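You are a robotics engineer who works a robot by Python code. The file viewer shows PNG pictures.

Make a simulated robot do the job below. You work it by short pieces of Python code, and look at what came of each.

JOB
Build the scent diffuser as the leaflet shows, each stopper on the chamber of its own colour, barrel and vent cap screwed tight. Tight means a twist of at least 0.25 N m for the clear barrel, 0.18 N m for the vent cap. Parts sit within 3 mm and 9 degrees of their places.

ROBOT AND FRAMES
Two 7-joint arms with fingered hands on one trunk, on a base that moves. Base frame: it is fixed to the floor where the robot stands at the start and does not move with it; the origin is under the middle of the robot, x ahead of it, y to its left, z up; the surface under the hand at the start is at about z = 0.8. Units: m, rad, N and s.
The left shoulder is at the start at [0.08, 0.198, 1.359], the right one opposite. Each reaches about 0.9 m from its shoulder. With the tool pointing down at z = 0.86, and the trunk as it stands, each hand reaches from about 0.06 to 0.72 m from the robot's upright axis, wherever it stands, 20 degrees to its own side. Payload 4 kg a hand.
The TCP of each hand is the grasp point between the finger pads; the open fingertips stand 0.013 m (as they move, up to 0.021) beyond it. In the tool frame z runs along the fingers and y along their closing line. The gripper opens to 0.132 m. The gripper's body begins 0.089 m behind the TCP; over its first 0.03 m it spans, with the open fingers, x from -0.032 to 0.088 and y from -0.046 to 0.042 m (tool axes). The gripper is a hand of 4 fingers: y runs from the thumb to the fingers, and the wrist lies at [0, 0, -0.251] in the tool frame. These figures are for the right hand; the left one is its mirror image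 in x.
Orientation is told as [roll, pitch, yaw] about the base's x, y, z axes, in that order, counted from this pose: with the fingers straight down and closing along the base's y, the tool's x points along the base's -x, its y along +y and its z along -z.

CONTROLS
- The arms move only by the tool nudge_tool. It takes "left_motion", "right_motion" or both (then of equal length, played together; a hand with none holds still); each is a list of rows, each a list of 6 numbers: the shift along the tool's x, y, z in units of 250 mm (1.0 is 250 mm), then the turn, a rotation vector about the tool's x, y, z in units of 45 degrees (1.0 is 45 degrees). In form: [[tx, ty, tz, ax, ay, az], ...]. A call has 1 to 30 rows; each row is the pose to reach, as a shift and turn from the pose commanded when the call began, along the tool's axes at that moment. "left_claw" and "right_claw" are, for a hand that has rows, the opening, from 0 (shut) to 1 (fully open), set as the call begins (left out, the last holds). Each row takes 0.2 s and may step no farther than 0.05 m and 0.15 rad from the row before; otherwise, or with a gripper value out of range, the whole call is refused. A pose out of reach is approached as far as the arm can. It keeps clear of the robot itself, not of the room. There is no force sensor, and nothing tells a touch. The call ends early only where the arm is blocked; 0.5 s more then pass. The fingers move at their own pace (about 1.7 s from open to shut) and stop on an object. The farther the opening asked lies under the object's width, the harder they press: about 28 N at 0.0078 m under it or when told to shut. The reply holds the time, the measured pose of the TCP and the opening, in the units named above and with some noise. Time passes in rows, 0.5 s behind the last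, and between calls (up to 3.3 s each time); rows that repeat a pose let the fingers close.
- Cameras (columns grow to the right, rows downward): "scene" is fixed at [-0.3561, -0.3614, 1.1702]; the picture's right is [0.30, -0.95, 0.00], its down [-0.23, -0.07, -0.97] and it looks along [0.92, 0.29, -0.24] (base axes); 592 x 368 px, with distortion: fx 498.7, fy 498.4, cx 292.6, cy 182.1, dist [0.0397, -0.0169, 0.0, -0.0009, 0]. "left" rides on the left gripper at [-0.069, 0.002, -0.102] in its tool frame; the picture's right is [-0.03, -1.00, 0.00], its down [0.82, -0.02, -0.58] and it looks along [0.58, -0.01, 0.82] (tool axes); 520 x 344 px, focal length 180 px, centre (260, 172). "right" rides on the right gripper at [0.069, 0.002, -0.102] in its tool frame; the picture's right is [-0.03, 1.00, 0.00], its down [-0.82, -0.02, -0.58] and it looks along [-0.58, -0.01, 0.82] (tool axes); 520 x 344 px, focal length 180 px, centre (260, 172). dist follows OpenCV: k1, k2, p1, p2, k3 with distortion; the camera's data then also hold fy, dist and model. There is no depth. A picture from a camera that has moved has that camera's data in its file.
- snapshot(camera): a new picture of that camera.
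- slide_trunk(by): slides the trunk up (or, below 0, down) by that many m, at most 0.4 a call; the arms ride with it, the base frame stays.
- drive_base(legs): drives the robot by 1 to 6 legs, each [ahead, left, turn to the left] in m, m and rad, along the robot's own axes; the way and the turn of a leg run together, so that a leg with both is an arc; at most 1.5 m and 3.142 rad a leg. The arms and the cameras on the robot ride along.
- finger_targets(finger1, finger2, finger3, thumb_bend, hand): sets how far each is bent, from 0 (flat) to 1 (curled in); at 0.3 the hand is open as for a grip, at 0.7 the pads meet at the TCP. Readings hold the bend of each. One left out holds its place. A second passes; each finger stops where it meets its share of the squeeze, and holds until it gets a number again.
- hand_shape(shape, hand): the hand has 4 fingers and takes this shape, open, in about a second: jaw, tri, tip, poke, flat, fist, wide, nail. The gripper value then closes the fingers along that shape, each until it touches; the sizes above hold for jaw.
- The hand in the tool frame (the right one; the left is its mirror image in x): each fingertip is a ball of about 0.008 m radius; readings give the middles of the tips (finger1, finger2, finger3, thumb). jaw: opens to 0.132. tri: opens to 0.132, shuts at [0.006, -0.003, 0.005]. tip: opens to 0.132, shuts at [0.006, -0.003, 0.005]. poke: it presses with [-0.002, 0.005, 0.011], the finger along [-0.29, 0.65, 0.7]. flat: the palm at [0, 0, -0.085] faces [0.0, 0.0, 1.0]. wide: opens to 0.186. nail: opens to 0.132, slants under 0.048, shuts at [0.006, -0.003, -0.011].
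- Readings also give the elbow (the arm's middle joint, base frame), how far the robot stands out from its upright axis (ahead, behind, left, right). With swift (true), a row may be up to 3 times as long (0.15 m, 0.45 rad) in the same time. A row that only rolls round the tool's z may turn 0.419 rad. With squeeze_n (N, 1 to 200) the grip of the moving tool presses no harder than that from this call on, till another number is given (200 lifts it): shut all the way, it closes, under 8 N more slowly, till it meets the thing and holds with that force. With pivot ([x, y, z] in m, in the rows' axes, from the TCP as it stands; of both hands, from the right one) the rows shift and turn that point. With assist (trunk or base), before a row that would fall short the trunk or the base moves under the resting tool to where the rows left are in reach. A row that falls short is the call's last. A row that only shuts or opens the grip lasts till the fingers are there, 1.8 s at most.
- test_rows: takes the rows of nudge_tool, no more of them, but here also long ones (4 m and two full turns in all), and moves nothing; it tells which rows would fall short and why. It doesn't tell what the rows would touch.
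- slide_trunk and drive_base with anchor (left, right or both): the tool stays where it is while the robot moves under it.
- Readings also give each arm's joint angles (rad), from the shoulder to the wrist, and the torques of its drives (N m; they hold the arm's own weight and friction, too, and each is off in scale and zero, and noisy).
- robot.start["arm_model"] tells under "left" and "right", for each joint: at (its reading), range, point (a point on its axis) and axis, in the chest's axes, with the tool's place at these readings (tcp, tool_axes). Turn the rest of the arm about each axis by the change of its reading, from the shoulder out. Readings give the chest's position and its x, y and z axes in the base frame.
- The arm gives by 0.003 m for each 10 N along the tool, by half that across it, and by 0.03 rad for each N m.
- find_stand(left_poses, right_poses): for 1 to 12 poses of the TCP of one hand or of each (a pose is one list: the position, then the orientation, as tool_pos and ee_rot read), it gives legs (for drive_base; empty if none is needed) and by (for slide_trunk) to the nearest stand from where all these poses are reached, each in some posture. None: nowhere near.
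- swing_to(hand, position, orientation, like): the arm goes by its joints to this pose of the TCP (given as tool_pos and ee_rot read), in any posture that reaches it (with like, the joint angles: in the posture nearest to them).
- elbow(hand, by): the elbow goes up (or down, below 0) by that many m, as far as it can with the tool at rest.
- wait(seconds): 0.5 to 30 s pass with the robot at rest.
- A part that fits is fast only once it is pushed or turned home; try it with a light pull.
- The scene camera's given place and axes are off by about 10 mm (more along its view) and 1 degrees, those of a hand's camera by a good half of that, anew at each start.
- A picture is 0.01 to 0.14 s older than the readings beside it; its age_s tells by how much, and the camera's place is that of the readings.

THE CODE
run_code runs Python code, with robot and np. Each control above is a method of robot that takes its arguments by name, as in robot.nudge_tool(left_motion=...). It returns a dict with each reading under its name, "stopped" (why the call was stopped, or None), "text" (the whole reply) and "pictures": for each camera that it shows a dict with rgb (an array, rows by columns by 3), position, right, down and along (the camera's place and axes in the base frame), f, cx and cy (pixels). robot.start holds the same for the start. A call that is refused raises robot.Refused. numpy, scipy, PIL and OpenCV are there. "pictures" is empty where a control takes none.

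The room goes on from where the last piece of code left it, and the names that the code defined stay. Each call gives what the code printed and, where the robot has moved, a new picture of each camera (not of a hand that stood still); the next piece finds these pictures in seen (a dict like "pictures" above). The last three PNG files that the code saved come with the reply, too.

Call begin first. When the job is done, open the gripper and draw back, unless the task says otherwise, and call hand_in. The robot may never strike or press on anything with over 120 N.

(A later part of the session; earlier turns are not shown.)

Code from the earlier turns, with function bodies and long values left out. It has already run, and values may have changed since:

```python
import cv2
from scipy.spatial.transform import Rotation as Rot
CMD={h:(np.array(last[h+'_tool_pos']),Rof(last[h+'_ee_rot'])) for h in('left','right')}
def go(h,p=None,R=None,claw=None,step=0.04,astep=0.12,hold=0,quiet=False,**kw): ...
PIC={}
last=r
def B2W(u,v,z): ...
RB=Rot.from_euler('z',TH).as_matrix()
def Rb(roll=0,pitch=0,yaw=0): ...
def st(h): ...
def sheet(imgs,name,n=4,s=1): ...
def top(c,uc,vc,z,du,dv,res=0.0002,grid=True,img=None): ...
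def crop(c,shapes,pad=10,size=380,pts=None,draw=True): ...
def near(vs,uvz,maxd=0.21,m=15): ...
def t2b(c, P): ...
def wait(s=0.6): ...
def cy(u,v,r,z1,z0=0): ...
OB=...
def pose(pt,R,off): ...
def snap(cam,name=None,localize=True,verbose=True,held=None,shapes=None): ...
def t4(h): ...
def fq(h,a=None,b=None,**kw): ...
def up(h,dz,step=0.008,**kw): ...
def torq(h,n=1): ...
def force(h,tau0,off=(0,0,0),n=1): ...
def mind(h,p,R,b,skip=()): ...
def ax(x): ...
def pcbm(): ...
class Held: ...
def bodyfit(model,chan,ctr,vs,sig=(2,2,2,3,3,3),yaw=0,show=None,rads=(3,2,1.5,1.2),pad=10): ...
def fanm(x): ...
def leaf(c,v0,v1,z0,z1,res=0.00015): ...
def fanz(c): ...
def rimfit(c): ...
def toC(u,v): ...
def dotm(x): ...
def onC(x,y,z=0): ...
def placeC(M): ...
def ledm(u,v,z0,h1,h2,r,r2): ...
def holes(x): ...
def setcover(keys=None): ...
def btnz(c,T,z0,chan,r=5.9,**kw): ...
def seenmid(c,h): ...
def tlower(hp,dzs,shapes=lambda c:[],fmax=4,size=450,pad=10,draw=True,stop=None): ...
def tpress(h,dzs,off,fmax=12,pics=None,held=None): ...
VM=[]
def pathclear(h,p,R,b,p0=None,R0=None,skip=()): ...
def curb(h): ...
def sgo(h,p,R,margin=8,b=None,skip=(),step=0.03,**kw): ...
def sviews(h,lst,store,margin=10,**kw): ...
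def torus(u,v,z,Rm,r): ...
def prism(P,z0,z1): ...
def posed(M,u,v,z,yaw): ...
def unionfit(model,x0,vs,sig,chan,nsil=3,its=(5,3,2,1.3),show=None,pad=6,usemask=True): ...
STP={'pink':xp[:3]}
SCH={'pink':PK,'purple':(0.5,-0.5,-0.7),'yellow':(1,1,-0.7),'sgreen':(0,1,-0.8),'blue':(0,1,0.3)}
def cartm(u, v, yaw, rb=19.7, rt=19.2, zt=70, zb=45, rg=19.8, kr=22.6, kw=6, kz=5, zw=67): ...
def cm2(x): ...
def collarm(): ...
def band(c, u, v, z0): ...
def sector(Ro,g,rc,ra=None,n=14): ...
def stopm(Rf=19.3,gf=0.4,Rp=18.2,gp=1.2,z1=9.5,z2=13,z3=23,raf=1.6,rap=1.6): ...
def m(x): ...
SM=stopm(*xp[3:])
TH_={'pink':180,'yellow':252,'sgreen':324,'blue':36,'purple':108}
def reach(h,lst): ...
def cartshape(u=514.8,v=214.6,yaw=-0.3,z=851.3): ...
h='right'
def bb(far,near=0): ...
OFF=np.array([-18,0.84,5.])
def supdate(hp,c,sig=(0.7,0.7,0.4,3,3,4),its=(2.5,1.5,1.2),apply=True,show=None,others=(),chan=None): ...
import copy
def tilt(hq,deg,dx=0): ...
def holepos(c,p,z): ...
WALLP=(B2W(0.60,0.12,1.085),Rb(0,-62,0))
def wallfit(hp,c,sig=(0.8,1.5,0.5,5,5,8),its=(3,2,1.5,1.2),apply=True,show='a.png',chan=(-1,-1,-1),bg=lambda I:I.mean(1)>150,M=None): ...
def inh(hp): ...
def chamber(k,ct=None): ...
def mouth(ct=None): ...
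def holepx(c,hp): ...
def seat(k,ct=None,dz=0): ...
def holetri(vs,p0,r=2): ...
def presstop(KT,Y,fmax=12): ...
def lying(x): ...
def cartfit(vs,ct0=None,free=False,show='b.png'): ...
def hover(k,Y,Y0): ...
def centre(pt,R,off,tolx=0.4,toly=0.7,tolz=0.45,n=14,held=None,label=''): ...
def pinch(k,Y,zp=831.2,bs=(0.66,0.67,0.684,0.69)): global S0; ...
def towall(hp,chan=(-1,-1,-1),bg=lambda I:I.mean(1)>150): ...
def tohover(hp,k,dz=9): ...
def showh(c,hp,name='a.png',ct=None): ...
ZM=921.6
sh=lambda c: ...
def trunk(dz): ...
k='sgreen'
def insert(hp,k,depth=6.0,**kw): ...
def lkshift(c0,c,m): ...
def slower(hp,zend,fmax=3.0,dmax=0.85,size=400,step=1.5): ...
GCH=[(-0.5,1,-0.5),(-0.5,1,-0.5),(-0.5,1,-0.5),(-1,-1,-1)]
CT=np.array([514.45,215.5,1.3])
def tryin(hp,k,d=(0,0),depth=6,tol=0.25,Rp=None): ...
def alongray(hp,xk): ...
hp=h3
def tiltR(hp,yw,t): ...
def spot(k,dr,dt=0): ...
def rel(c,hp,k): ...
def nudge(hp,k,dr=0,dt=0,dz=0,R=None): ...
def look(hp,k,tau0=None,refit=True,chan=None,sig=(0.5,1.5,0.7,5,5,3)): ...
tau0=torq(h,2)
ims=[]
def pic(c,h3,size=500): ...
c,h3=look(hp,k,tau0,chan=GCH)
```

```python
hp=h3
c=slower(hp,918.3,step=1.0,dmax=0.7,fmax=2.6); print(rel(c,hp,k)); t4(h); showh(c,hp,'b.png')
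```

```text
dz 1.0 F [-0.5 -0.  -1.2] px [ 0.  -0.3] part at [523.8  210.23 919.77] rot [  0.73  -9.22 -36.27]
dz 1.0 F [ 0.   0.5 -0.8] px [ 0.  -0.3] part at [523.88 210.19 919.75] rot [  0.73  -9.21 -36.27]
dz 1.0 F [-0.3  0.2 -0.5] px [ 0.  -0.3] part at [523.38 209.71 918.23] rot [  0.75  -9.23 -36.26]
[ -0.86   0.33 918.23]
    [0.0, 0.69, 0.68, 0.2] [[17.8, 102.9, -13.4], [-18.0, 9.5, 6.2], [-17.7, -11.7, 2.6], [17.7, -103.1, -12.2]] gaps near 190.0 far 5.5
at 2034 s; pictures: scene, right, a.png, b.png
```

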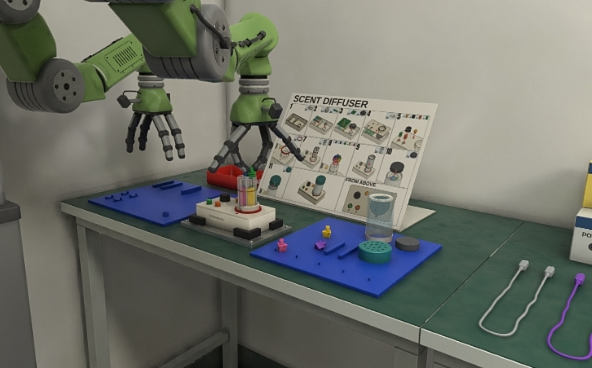

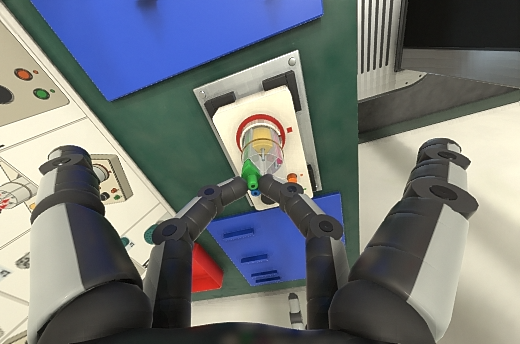

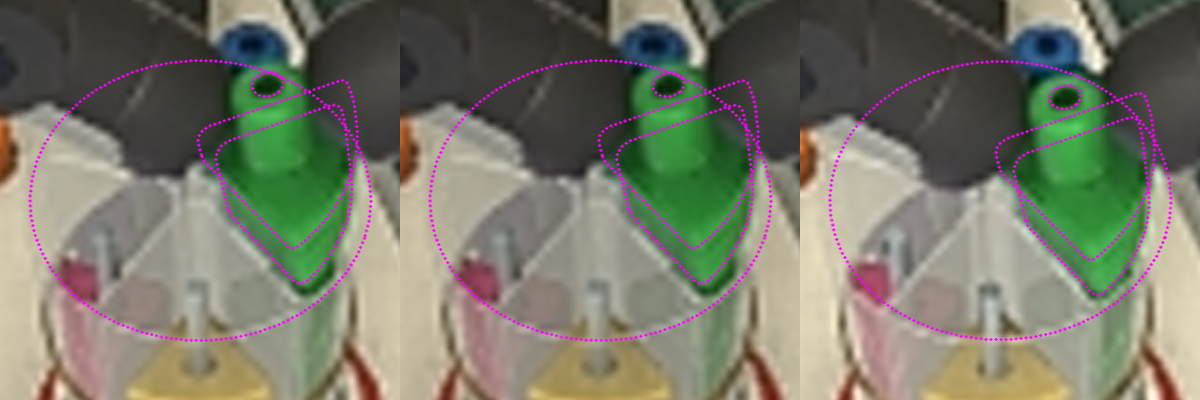

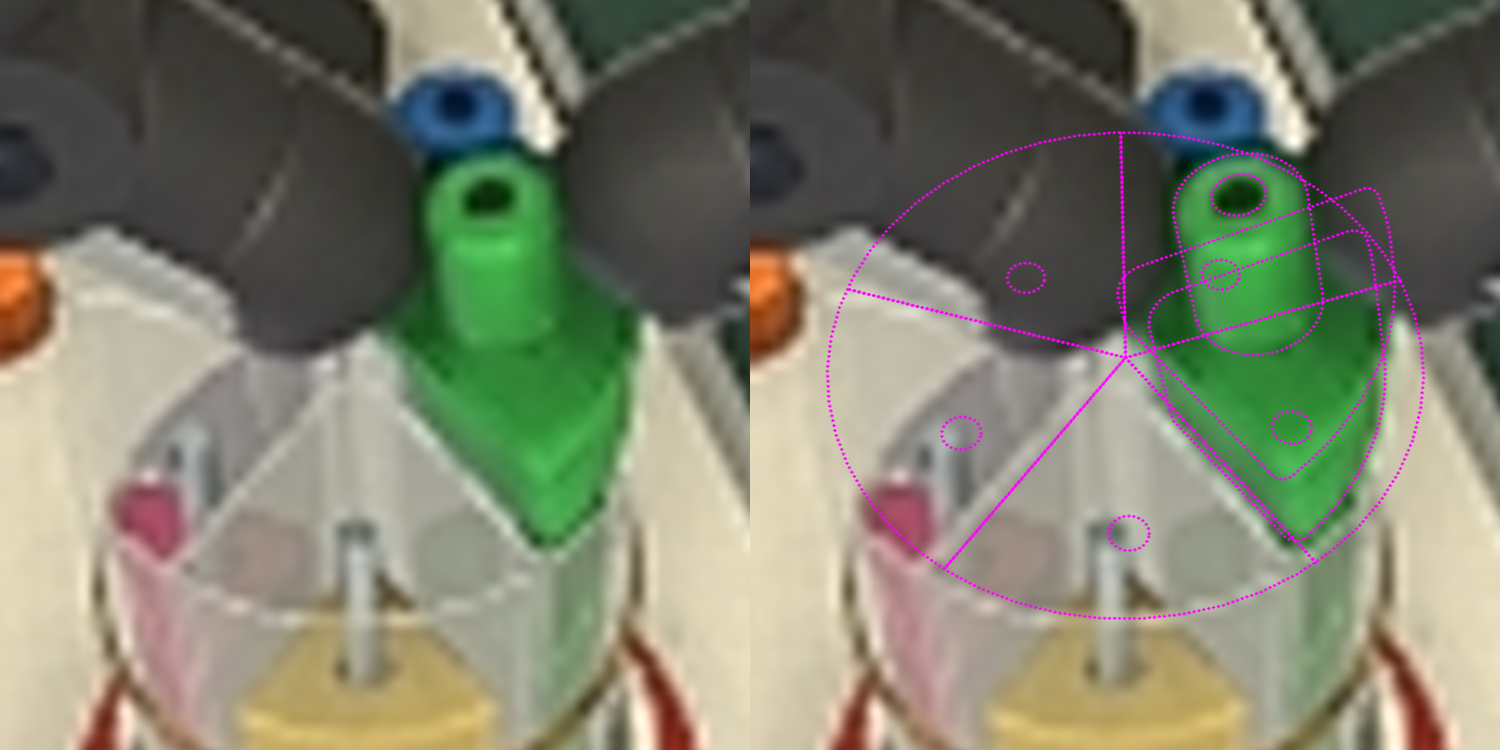

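```python
def finish(hp,k,zend=916.0,t=2,dr=0.8,dt=0):
    u,v,yw=chamber(k)
    nudge(hp,k,dr=dr,dt=dt,R=tiltR(hp,yw,t)); c=snap(h,verbose=False,held=hp.mask()); print(rel(c,hp,k)); ims=[pic(c,hp)]
    c=slower(hp,zend,step=1.2,dmax=1.0,fmax=2.8); print(rel(c,hp,k)); ims.append(pic(c,hp)); t4(h)
    if c['in']:
        fq(h,b=0.662); wait(0.6); c=snap(h,verbose=False); ims.append(crop(c,seat(k,dz=0.7)+mouth()[:1],size=500,pad=4))
    sheet(ims,'b.png',3); return c
c=finish(hp,k)
```

```text
[  0.57   1.09 917.82]
dz 1.2 F [-0.5 -0.5  0.7] px [0. 0.] part at [525.16 209.61 917.28] rot [  0.02  -2.25 -34.77]
dz 1.2 F [ 0.3  0.2 -0.5] px [0. 0.] part at [525.21 209.25 915.53] rot [  0.05  -2.2  -34.77]
[  0.9    0.98 915.53]
    [0.0, 0.69, 0.68, 0.2] [[17.8, 102.9, -13.4], [-18.0, 9.5, 6.2], [-17.7, -11.7, 2.6], [17.7, -103.1, -12.2]] gaps near 190.0 far 5.5
    [0.0, 0.66, 0.66, 0.19] [[17.8, 102.9, -13.4], [-17.8, 13.9, 6.1], [-18.0, -15.1, 5.4], [17.7, -103.1, -12.2]] gaps near 190.0 far 13.0
at 2041 s; pictures: scene, right, a.png, b.png
```

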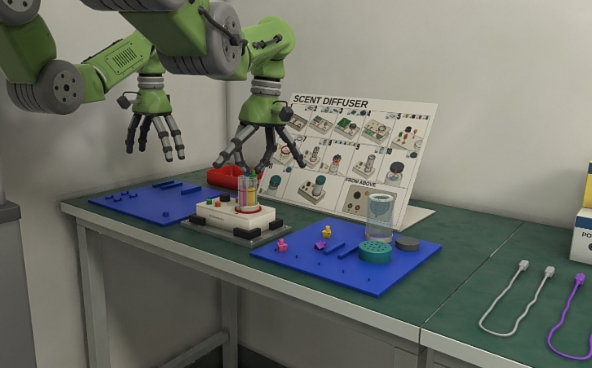

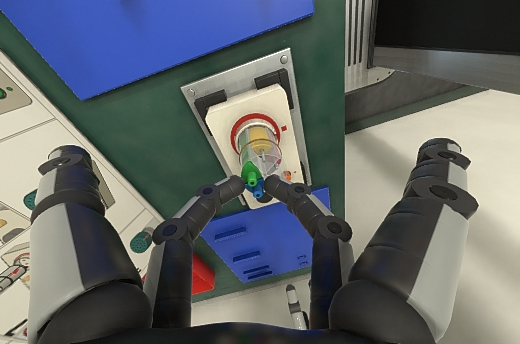

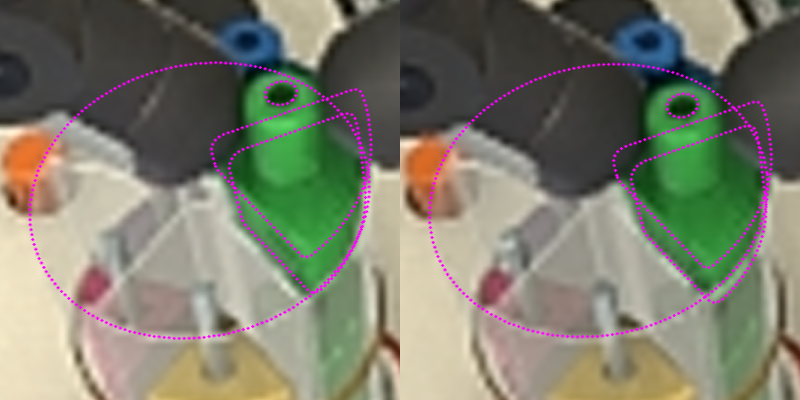

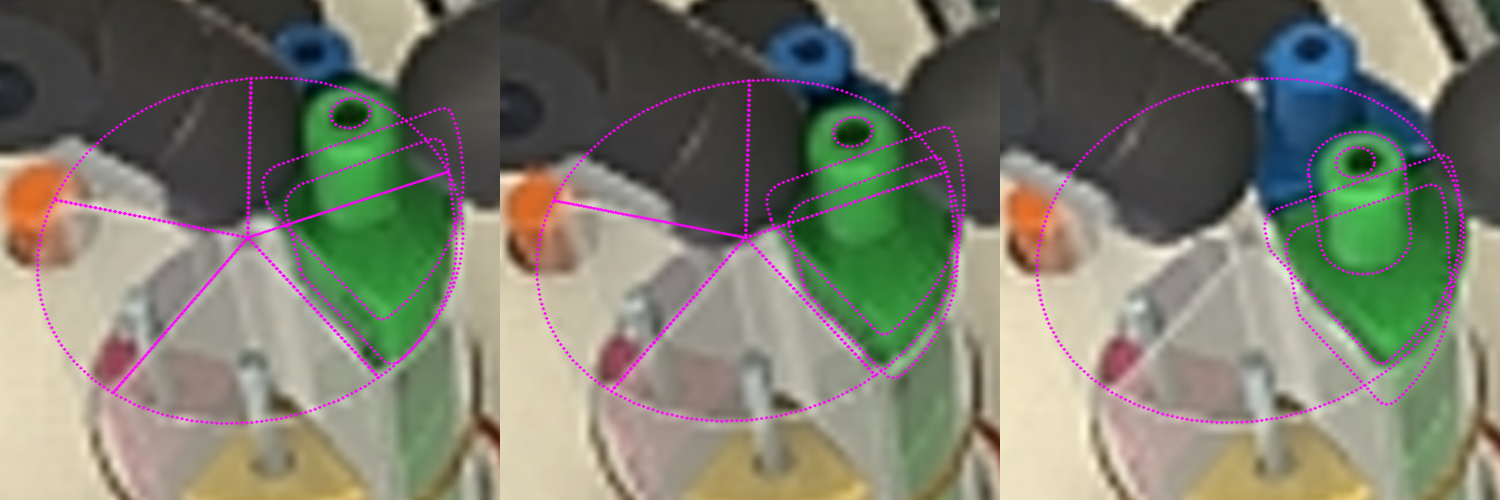

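```python
def rise():
    up(h,8,step=0.004); up(h,30,step=0.01)
    dz=(1.425-last['chest position'][2])*1e3
    if dz>3: trunk(min(dz,25))
    print('chest',last['chest position'])
rise(); FILLED=['blue','sgreen']
VS=[]
sviews(h,[((0.515,0.225,0.985),(0,0,60)),((0.52,0.215,0.985),(0,0,0)),((0.505,0.215,0.99),(0,0,-50))],VS,verbose=False)
def seated_all(vs):
    out={}
    for kk in FILLED:
        u,v,yw=chamber(kk); out[kk]=holetri(vs,(u,v,935.5)); OB[kk+'in']=cy(*out[kk][:2],4,935.5); print(kk,np.round(out[kk],2),'nominal',round(u,2),round(v,2))
    return out
KTS=seated_all(VS)
def rect(vs,name='a.png'):
    ims=[]
    for c in vs:
        im=top(c,CT[0]*1e-3,CT[1]*1e-3,ZM*1e-3,0.046,0.046,0.00009); n=im.shape[0]/2-0.5; r=19.3/0.09
        for a in np.radians(np.arange(0,360,4)): cv2.circle(im,(int(n+r*np.sin(a)+.5),int(n+r*np.cos(a)+.5)),1,(255,0,255),-1)
        for a in np.radians(72*np.arange(5)+CT[2]):
            for t in np.linspace(0,r,14): cv2.circle(im,(int(n-t*np.sin(a)+.5),int(n-t*np.cos(a)+.5)),1,(255,0,255),-1)
        ims.append(im)
    sheet(ims,name,min(3,len(ims)))
rect(VS)
k='yellow'
for Y in (0,5,10,15):
    pl=Y+TH_[k]+CT[2]-STP[k][2]; u,v,yw=chamber(k)
    Rr=RB@(Rot.from_euler('z',yw,degrees=True)*Rot.from_euler('y',-10,degrees=True)*Rot.from_euler('z',-yw,degrees=True)).as_matrix()@RB.T@Rb(0,0,pl)
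    print(Y,round(pl),mind(h,*pose((*STP[k][:2],831.2),Rb(0,0,Y),OFF),bb(0.645),skip=(k,k+'k','mat')),reach(h,[(B2W(0.515,0.215,0.99),Rb(0,0,90)),pose((u,v,975),Rb(0,0,pl),OFF),pose((u,v,940),Rr,OFF)])[:90])
```

```text
chest [0.1451, 0.1856, 1.4239]
blue [524.14 221.97 936.17] nominal 523.6 222.47
sgreen [524.39 208.03 936.31] nominal 523.9 208.95
0 178 (4.3, 'cov', 'f1nail') right hand would fall short: row 12, 13, 14, 15, 16 (row 12: joint 6, 7 at its end (1 is a
5 183 (7.8, 'cov', 'f1nail') right hand would fall short: row 12, 13, 14, 15, 16 (row 12: joint 6, 7 at its end (1 is a
10 188 (10.2, 'cap', 'thd') right hand would fall short: row 12, 13, 14, 15, 16 (row 12: joint 6, 7 at its end (1 is a
15 193 (10.2, 'cap', 'thd') right hand would fall short: row 12, 13, 14, 15, 16 (row 12: joint 6, 7 at its end (1 is a
at 2050 s; pictures: scene, right, a.png
```

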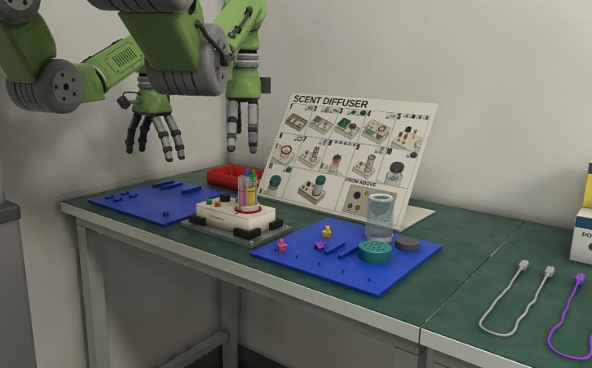

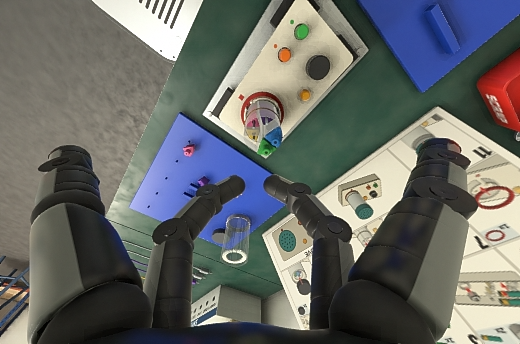

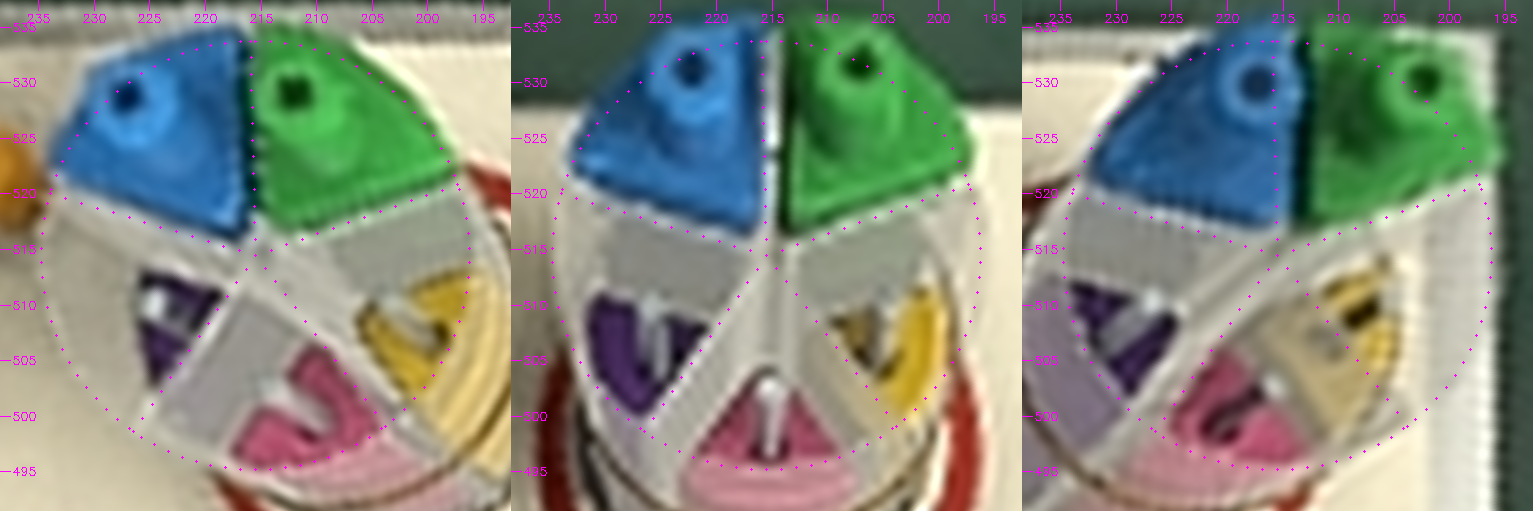

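```python
CT=np.array([514.7,214.95,1.0])
k='yellow'; Y=162
print([ (Y_,mind(h,*pose((*STP[k][:2],831.2),Rb(0,0,Y_),OFF),bb(0.645),skip=(k,k+'k','mat'))) for Y_ in (156,159,162,165)])
sgo(h,B2W(0.54,0.08,0.96),Rb(0,0,20))
sgo(h,B2W(0.56,0.056,0.95),Rb(0,0,100))
fq(h,a=0,b=0.63); V=[]
for yy,dz in ((100,75),(130,70),(Y,25)):
    p,R=pose((*STP[k][:2],831.2+dz),Rb(0,0,yy),OFF); r=sgo(h,p,R,margin=8)
    if r is None: print('skipped',yy); continue
    wait(0.6); V.append(snap(h))
x=unionfit(lambda x:posed(SM,x[0],x[1],809.3,x[2]),STP[k],V[-1:],[2,2,5],SCH[k])
x4=unionfit(lambda x:posed(SM,x[0],x[1],x[3],x[2]),np.r_[STP[k],809],V+near(VM,(*STP[k][:2],820))[:3],[2,2,5,2],SCH[k],show='a.png')
print('hole',holetri(V,(*x4[:2],831.8)),'was',STP[k]); st(h)
```

```text
[(156, (10.2, 'cap', 'f1d')), (159, (10.3, 'cap', 'f1d')), (162, (10.6, 'barrel', 'f1p')), (165, (7.3, 'barrel', 'f1p'))]
    [0.0, 0.63, 0.63, 0.14] [[17.8, 102.9, -13.4], [-18.5, 20.2, 5.1], [-18.3, -18.3, 4.6], [17.6, -104.0, -14.3]] gaps near 190.9 far 22.5
loc right pts 35 / 43 edges 146 / 168 shift [0.8 0.3 0.3] [-0.2 -0.5  0. ]
loc right pts 31 / 34 edges 128 / 133 shift [ 0.8  0.5 -0.4] [-0.4 -1.   0.8]
loc right pts 13 / 13 edges 248 / 268 shift [-0.5  0.9  0.1] [ 0.2  0.5 -0.1]
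fit [579.46  55.9   74.74] n 40 med 0.13
fit [579.62  55.83  75.05 809.54] n 198 med 0.16
hole [579.7221  55.8048 832.225 ] was [579.6152  56.0543  75.4064]
right uvz [0.5972 0.0498 0.8619] rpy [ -0.3  -0.1 161.8] w 0.1929 err mm [ 0.2 -1.4  0.7] deg [ 0.3 -0.1 -0.2] q [-0.07 -0.06  0.93  0.6   2.6   1.77 -1.75]
at 2062 s; pictures: scene, right, a.png
```

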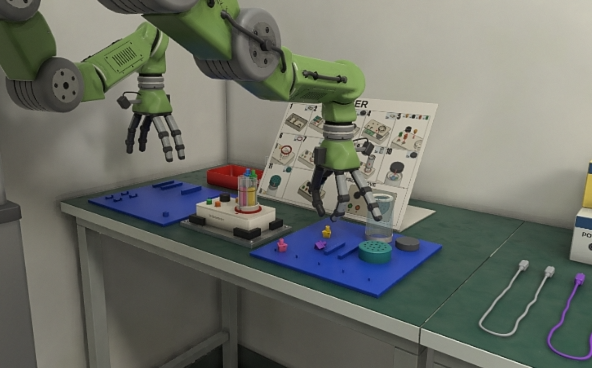

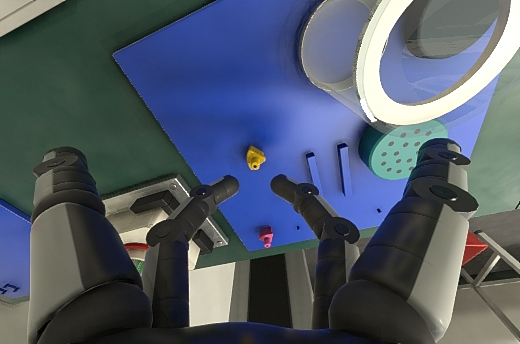

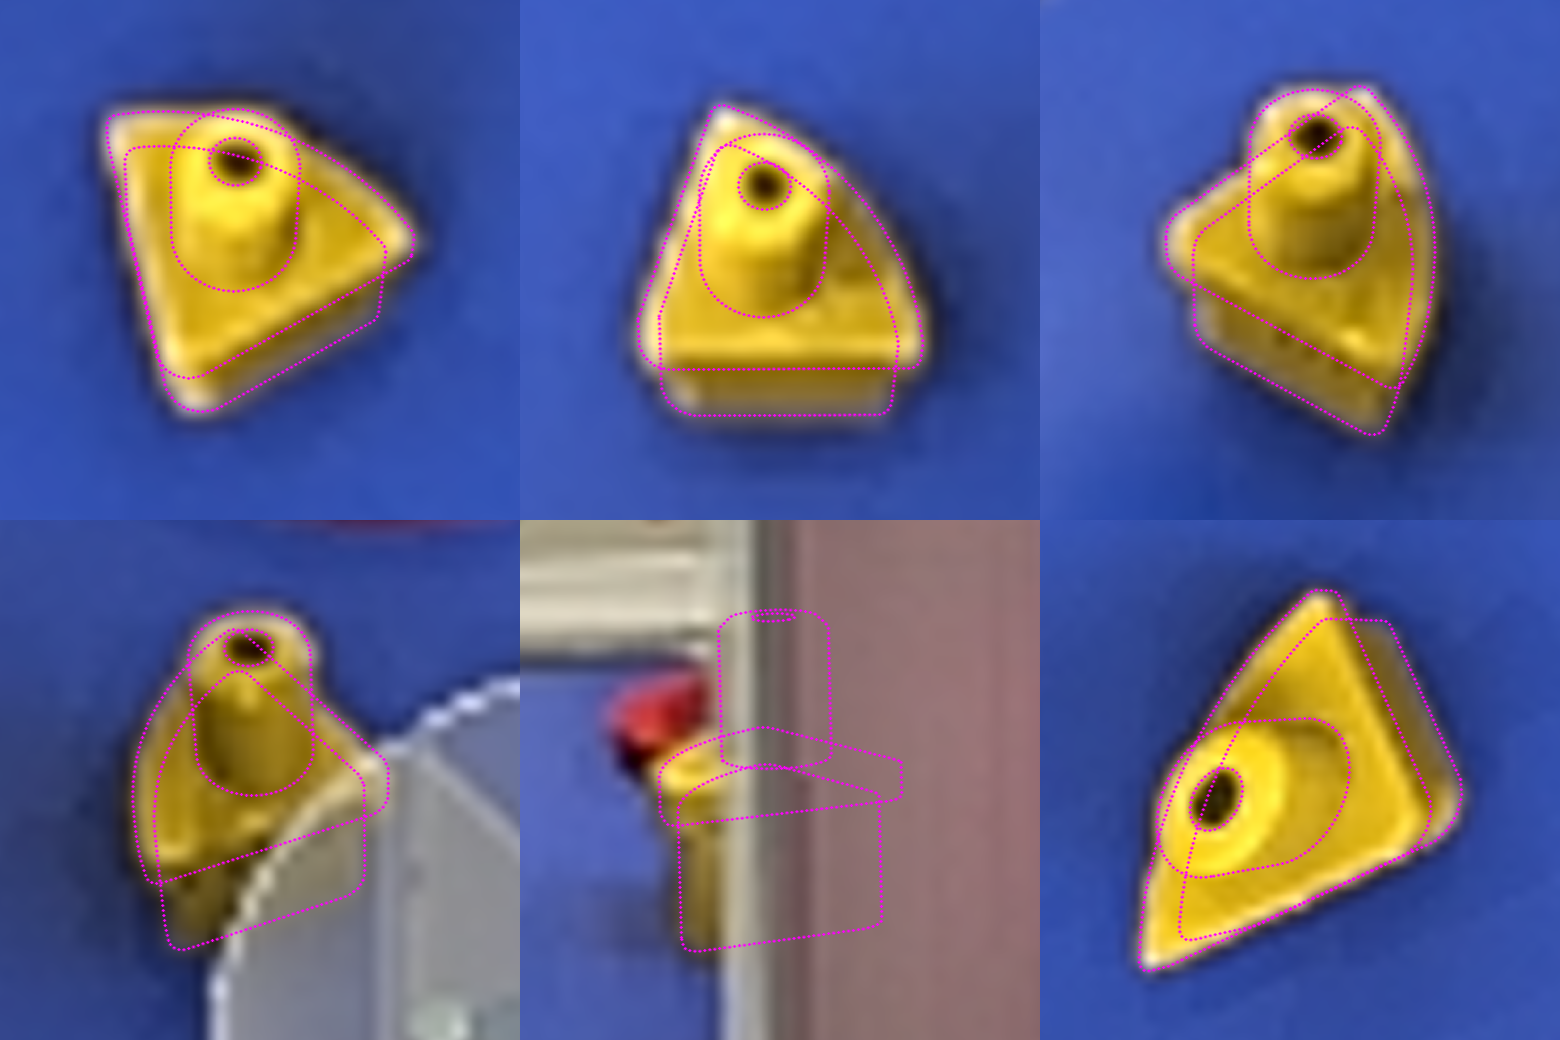

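```python
STP[k]=np.array([579.6,55.85,75.0])
hp=pinch(k,Y,zp=831.1,bs=(0.66,0.672,0.684,0.69))
```

```text
[0.0, 0.64, 0.64, 0.14] [[17.8, 102.9, -13.4], [-18.0, 18.0, 4.7], [-17.5, -18.4, 4.8], [17.6, -104.0, -14.3]] gaps near 190.9 far 20.4
  servo err [ 0.53 -1.28 -0.15] [ 0.37 -0.02 -0.21]
  servo err [-0.67  1.18 -1.28] [ 0.28 -0.06 -0.16]
  servo err [-0.02  0.18 -0.47] [ 0.27  0.01 -0.18]
  e(tool) [ 1.08  0.65 -1.36];  e(tool) [ 0.23 -0.13 -0.16];
    [0.0, 0.66, 0.66, 0.15] [[17.8, 102.9, -13.4], [-18.1, 15.3, 4.5], [-17.4, -14.7, 5.1], [17.6, -104.0, -14.3]] gaps near 190.9 far 14.0
    [0.0, 0.67, 0.67, 0.16] [[17.8, 102.9, -13.4], [-18.3, 13.5, 4.2], [-17.1, -13.0, 4.7], [17.6, -104.0, -14.3]] gaps near 190.9 far 10.5
    [0.0, 0.68, 0.68, 0.16] [[17.8, 102.9, -13.4], [-18.2, 12.5, 4.2], [-19.0, -12.1, 4.4], [17.6, -104.0, -14.3]] gaps near 190.9 far 8.6
    [0.0, 0.68, 0.68, 0.16] [[17.8, 102.9, -13.4], [-18.6, 11.3, 6.6], [-17.8, -10.2, 6.5], [17.6, -104.0, -14.3]] gaps near 190.9 far 5.5
loc right pts 0 / 1 edges 94 / 130 shift [ 0.7 -0.1  0.6] [-0.1 -0.9  0.1]
part at [578.72  55.23 813.19] rot [ 0.05  0.02 74.98]
    [0.0, 0.68, 0.68, 0.16] [[17.8, 102.9, -13.4], [-18.6, 11.3, 6.6], [-17.8, -10.2, 6.5], [17.6, -104.0, -14.3]] gaps near 190.9 far 5.5
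at 2073 s; pictures: scene, right, left, a.png
```

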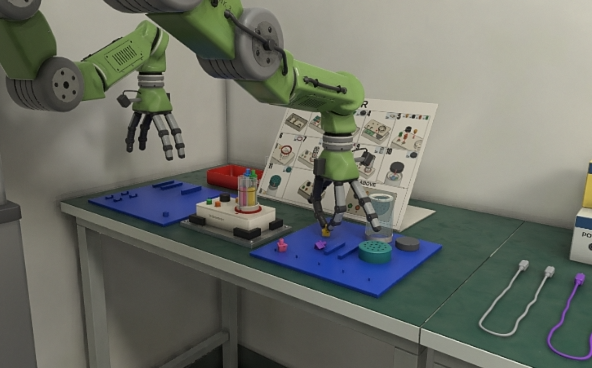

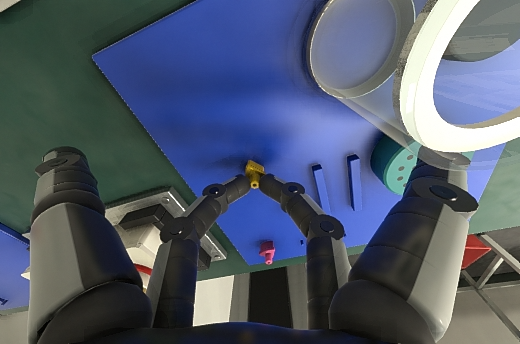

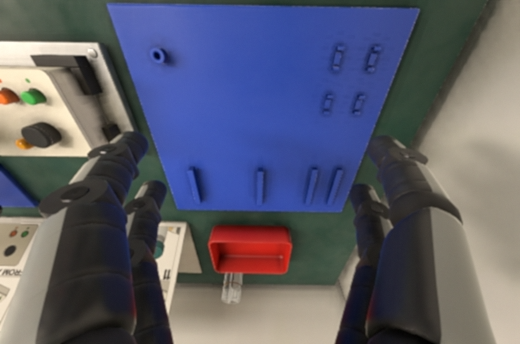

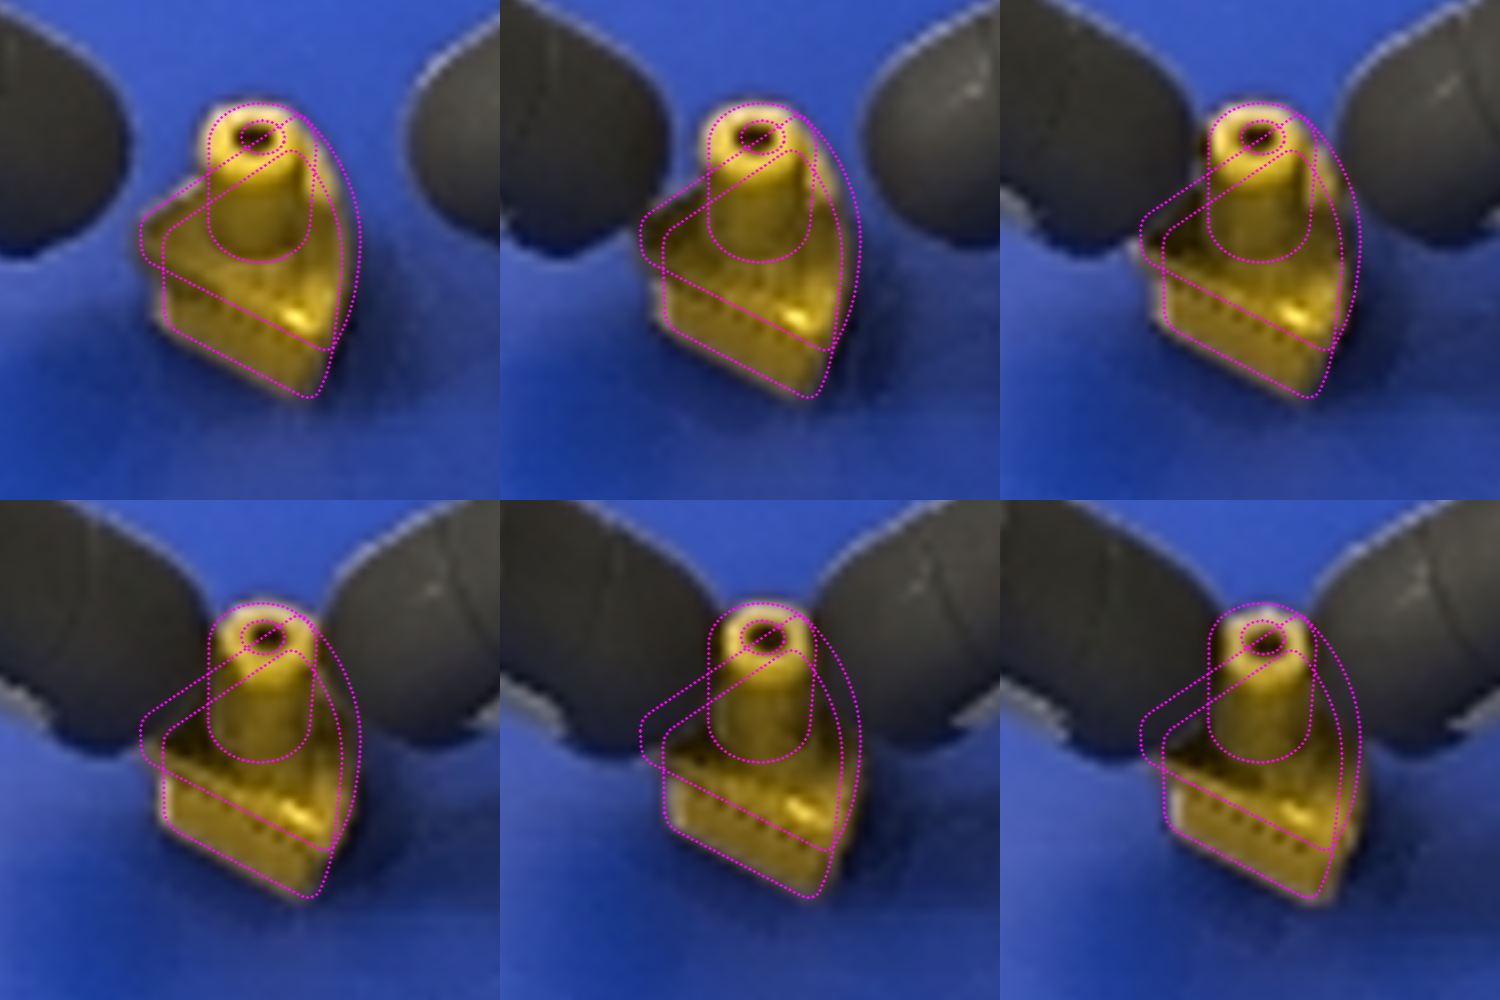

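```python
def towall(hp,chan=(-1,-1,-1),bg=lambda I:I.mean(1)>150,via=None):
    up(h,30,step=0.008); trunk(-4); up(h,100,step=0.025)
    if via is not None: sgo(h,B2W(0.54,0.07,0.975),Rb(0,0,via),margin=20,step=0.025,astep=0.09)
    sgo(h,B2W(0.53,0.08,0.985),Rb(0,0,0),margin=20,step=0.025,astep=0.09)
    sgo(h,*WALLP,margin=25,step=0.025,astep=0.09); wait(0.6); t4(h)
    c=snap(h,localize=False); inh(hp); x=wallfit(hp,c,sig=(0.7,1.5,0.4,4,4,8),show='b.png',chan=chan,bg=bg); inh(hp); PIC['wall']=c; return x
def tiltR2(hp,yw,t,az):
    a=np.radians(az); return RB@(Rot.from_euler('z',yw,degrees=True)*Rot.from_rotvec(np.radians(t)*np.array([-np.sin(a),np.cos(a),0]))).as_matrix()@hp.R.T
def hoverw(hp,k,az,t=10,off=1.3,z=938.5):
    u,v,yw=chamber(k); Rt=tiltR2(hp,yw,t,az); a=np.radians(az); sp=spot(k,-off*np.cos(a),-off*np.sin(a))
    ty=np.degrees(Rot.from_matrix(Rt@Rb(0,0,0).T).as_rotvec()[2])
    sgo(h,B2W(0.52,0.205,1.0),Rb(0,0,0),margin=20,step=0.025,astep=0.09); wait(0.6); V=[snap(h,held=hp.mask())]
    print(reach(h,[pose((*sp,960),Rt,hp.o),pose((*sp,918),Rt,hp.o)])[:100],mind(h,*pose((*spot(k,np.cos(a),np.sin(a)),918.3),Rt,hp.o),curb(h)))
    r=sgo(h,*pose((*sp,955),Rt,hp.o),margin=12,step=0.02,astep=0.09); st(h)
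    if r is None: return V
    c=centre((*sp,z+4),Rt,hp.o,tolx=1.2,toly=1.2,tolz=1.5,held=hp.mask(),n=4); V.append(c); print(rel(c,hp,k)); t4(h)
    return V
x=towall(hp,chan=(0,0,-3),bg=lambda I:I[:,2]>140,via=85)
if np.abs(x[[0,2]]).max()<1.6:
    V=hoverw(hp,k,-75); rect(V,'c.png'); showh(V[-1],hp)
```

```text
[0.0, 0.68, 0.68, 0.16] [[17.8, 102.9, -13.4], [-17.9, 9.7, 6.1], [-17.8, -10.2, 6.5], [17.6, -104.0, -14.3]] gaps near 190.9 far 3.9
foot [-18.22   1.1   27.06] knob top [-18.23   0.96   4.26] rot(level tool) [  0.36   0.03 -86.79]
fit [ 0.82 -1.09 -0.16 -0.83 -1.38 -1.16] n 45 med 0.26
foot [-17.18   0.22  27.23] knob top [-17.5    0.65   4.43] rot(level tool) [ -1.06   0.79 -87.94]
loc right pts 193 / 218 edges 150 / 181 shift [ 0.  -0.5 -0.1] [-0.9  1.2 -0.3]
every row is in reach
right fingertips at the last pose, as now bent (base frame): [[0.578, 0.13, 0. (4.6, 'sgreenin', 'f2d')
right uvz [0.49   0.2088 0.9777] rpy [  4.  -10.2 -19.6] w 0.1926 err mm [-1.4 -0.3 -0.9] deg [-0.   0.2 -0.2] q [-0.58 -0.34  0.78  1.55  2.22  2.28  1.61]
  e(tool) [ 1.89 -1.06  0.86];  e(tool) [-0.29 -1.    0.58];
[  0.64   1.61 941.91]
    [0.0, 0.68, 0.68, 0.16] [[17.8, 102.9, -13.4], [-17.9, 9.7, 6.1], [-17.8, -10.2, 6.5], [17.6, -104.0, -14.3]] gaps near 190.9 far 3.9
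at 2096 s; pictures: scene, right, b.png, c.png, a.png
```

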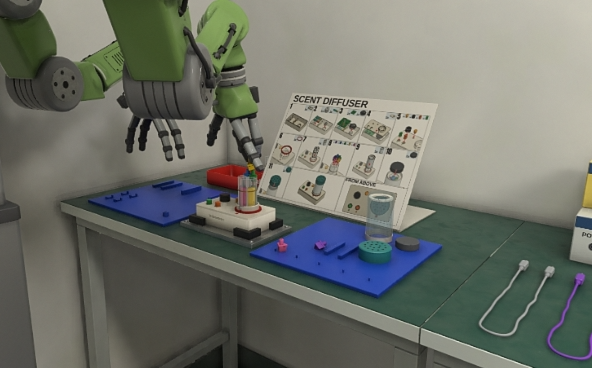

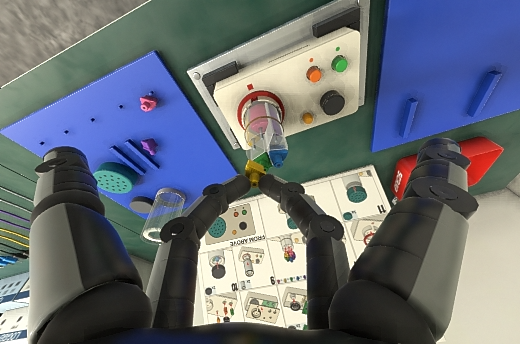

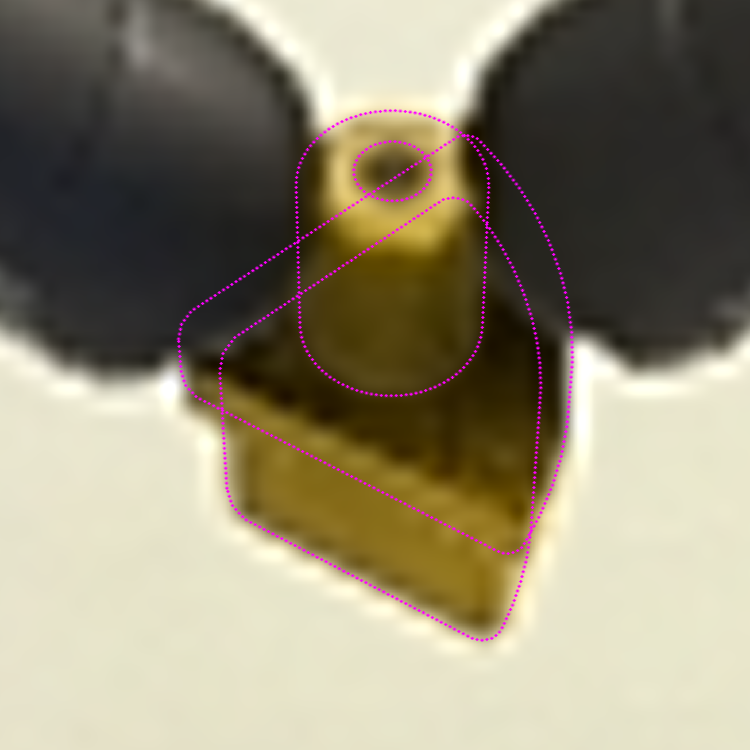

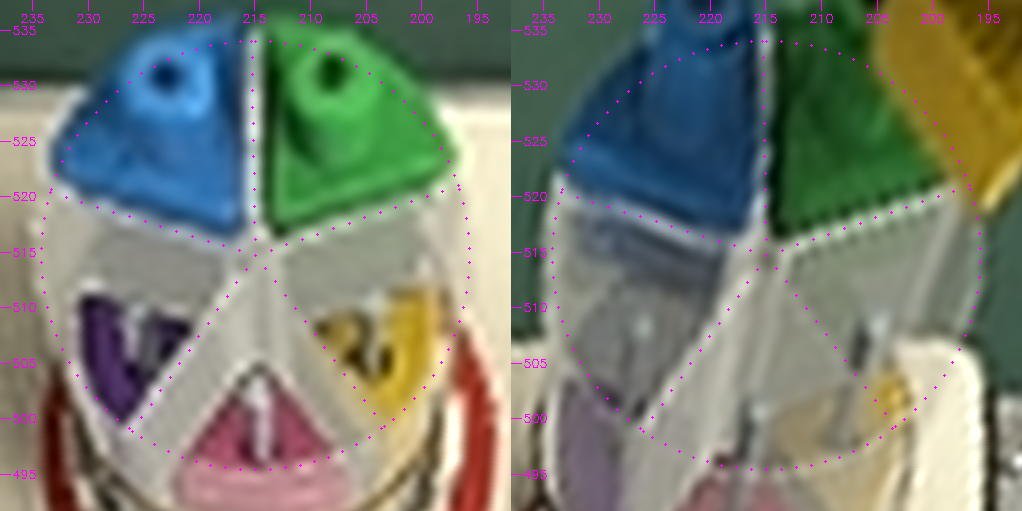

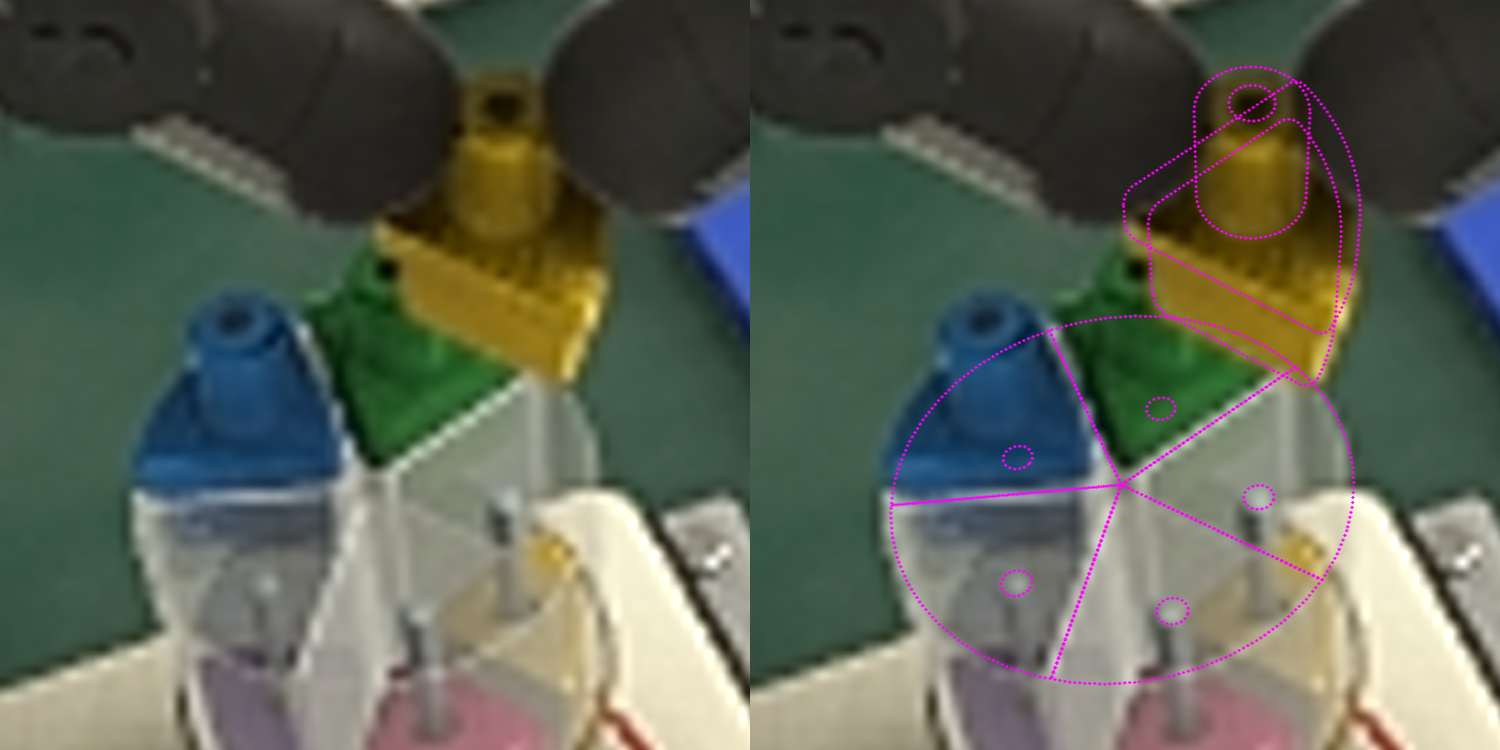

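```python
CT=np.array([514.8,215.15,1.0]); YCH=[(1,0.5,-1.5)]*3+[(-1,-1,-1)]
def dip(hp,k,az,t=10,off=1.25,z0=927.8,zend=921.2):
    u,v,yw=chamber(k); Rt=tiltR2(hp,yw,t,az); a=np.radians(az); sp=spot(k,-off*np.cos(a),-off*np.sin(a))
    c=centre((*sp,z0),Rt,hp.o,tolx=0.4,toly=0.4,tolz=0.9,held=hp.mask(),n=20); print(rel(c,hp,k))
    if not c['good']: return c
    c=slower(hp,923.6,step=1.4,dmax=0.29,fmax=2.8)
    if c['in']: c=slower(hp,zend,step=0.7,dmax=0.19,fmax=2.8)
    print(rel(c,hp,k)); t4(h); showh(c,hp,'b.png'); return c
c=dip(hp,k,-75)
```

```text
e(tool) [ 0.14  0.23 -0.13];
[ -0.55   1.05 927.92]
dz 1.4 F [ 0.3  0.  -0.2] px [0. 0.] part at [512.75 204.38 926.36] rot [   9.56    2.55 -106.92]
dz 1.4 F [ 0.2  0.1 -0.5] px [0. 0.] part at [512.95 204.47 924.7 ] rot [   9.58    2.55 -106.92]
dz 1.1 F [ 0.2 -0.1 -0.2] px [0.1 0. ] part at [512.41 203.78 923.11] rot [   9.58    2.56 -106.91]
dz 0.7 F [ 0.2  0.1 -0.2] px [0. 0.] part at [512.6  203.77 922.61] rot [   9.58    2.57 -106.92]
dz 0.7 F [0.3 0.4 0.4] px [-0.2  0.2] part at [512.56 204.16 922.23] rot [   9.62    2.58 -106.93]
STOP
[ -0.34   1.07 922.23]
    [0.0, 0.68, 0.68, 0.17] [[17.8, 102.9, -13.4], [-17.9, 9.7, 6.1], [-17.8, -10.2, 6.5], [17.6, -104.0, -14.3]] gaps near 190.9 far 3.9
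at 2104 s; pictures: scene, right, left, a.png, b.png
```

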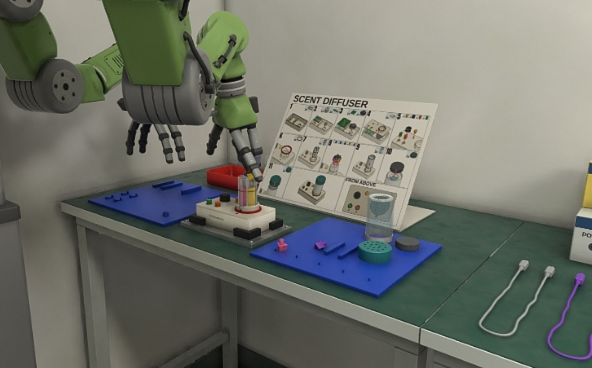

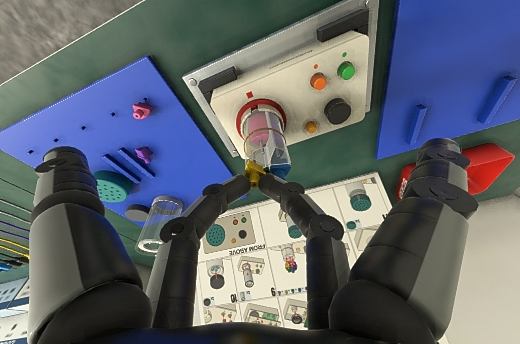

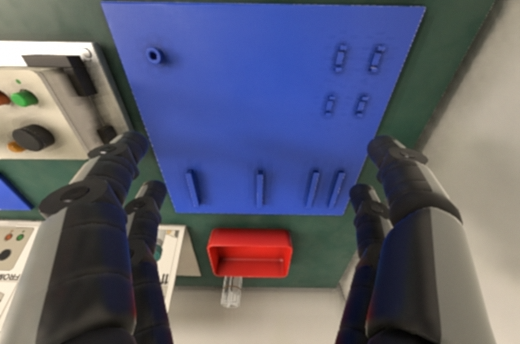

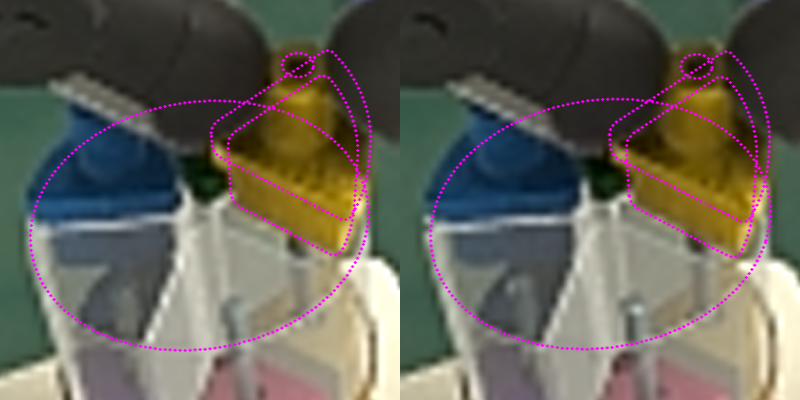

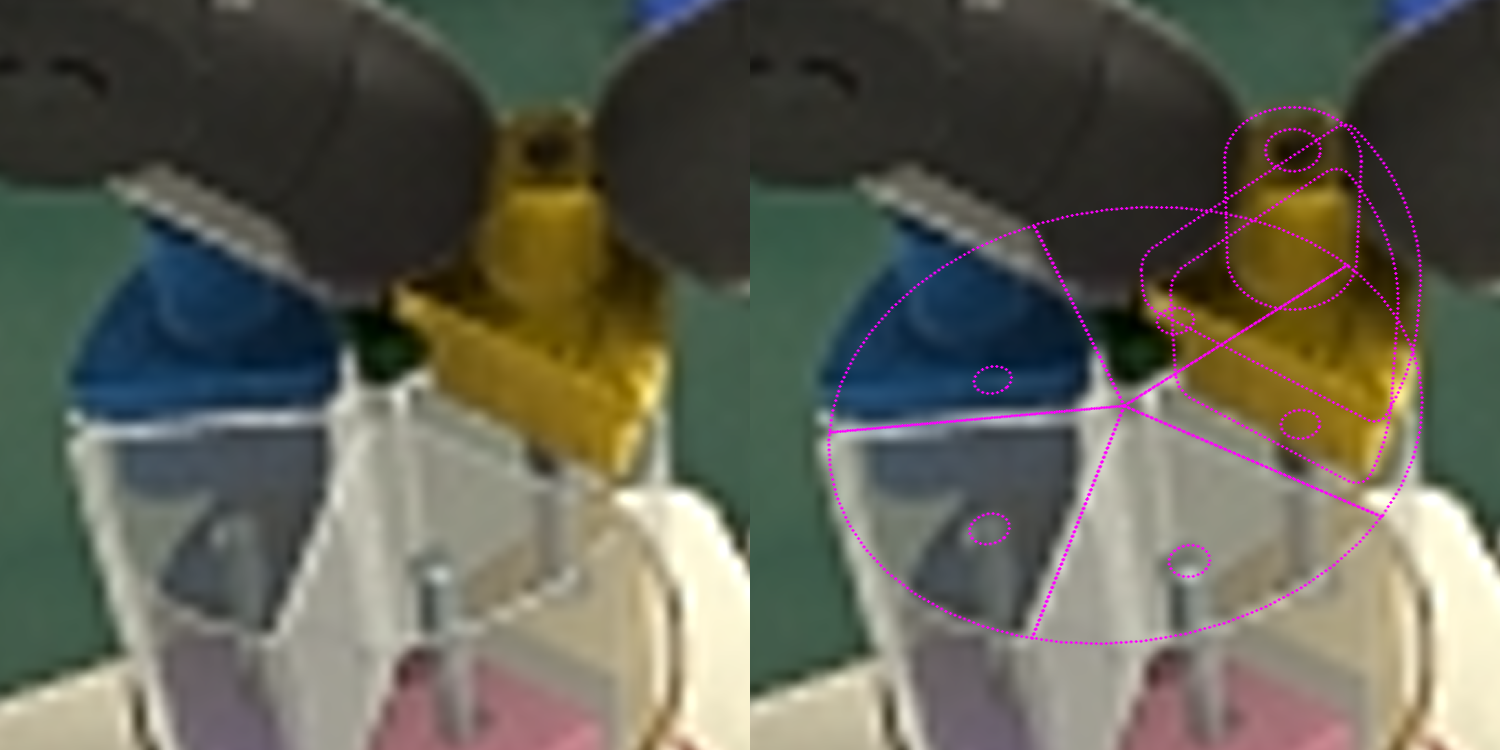

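```python
def wedge(hp,k,az,d=2.5,chan=None,zend=918.8,dz=0.4):
    a=np.radians(az); nudge(hp,k,dr=d*np.cos(a),dt=d*np.sin(a),dz=dz)
    c,h3=look(hp,k,chan=chan); showh(c,h3,'b.png'); return c,h3
c,h3=wedge(hp,k,-75,chan=YCH)
```

```text
fit [-0.1   0.42  0.23  2.98  0.37  3.54] n 46 med 0.26
rel cmd [  0.28  -1.7  924.34] rel fit [  0.19  -1.33 924.65] part at [510.11 204.36 924.65] rot [  12.69    2.24 -103.39]
    [0.0, 0.68, 0.68, 0.17] [[17.8, 102.9, -13.4], [-17.9, 9.7, 6.1], [-17.8, -10.2, 6.5], [17.6, -104.0, -14.3]] gaps near 190.9 far 3.9
at 2106 s; pictures: scene, b.png
```

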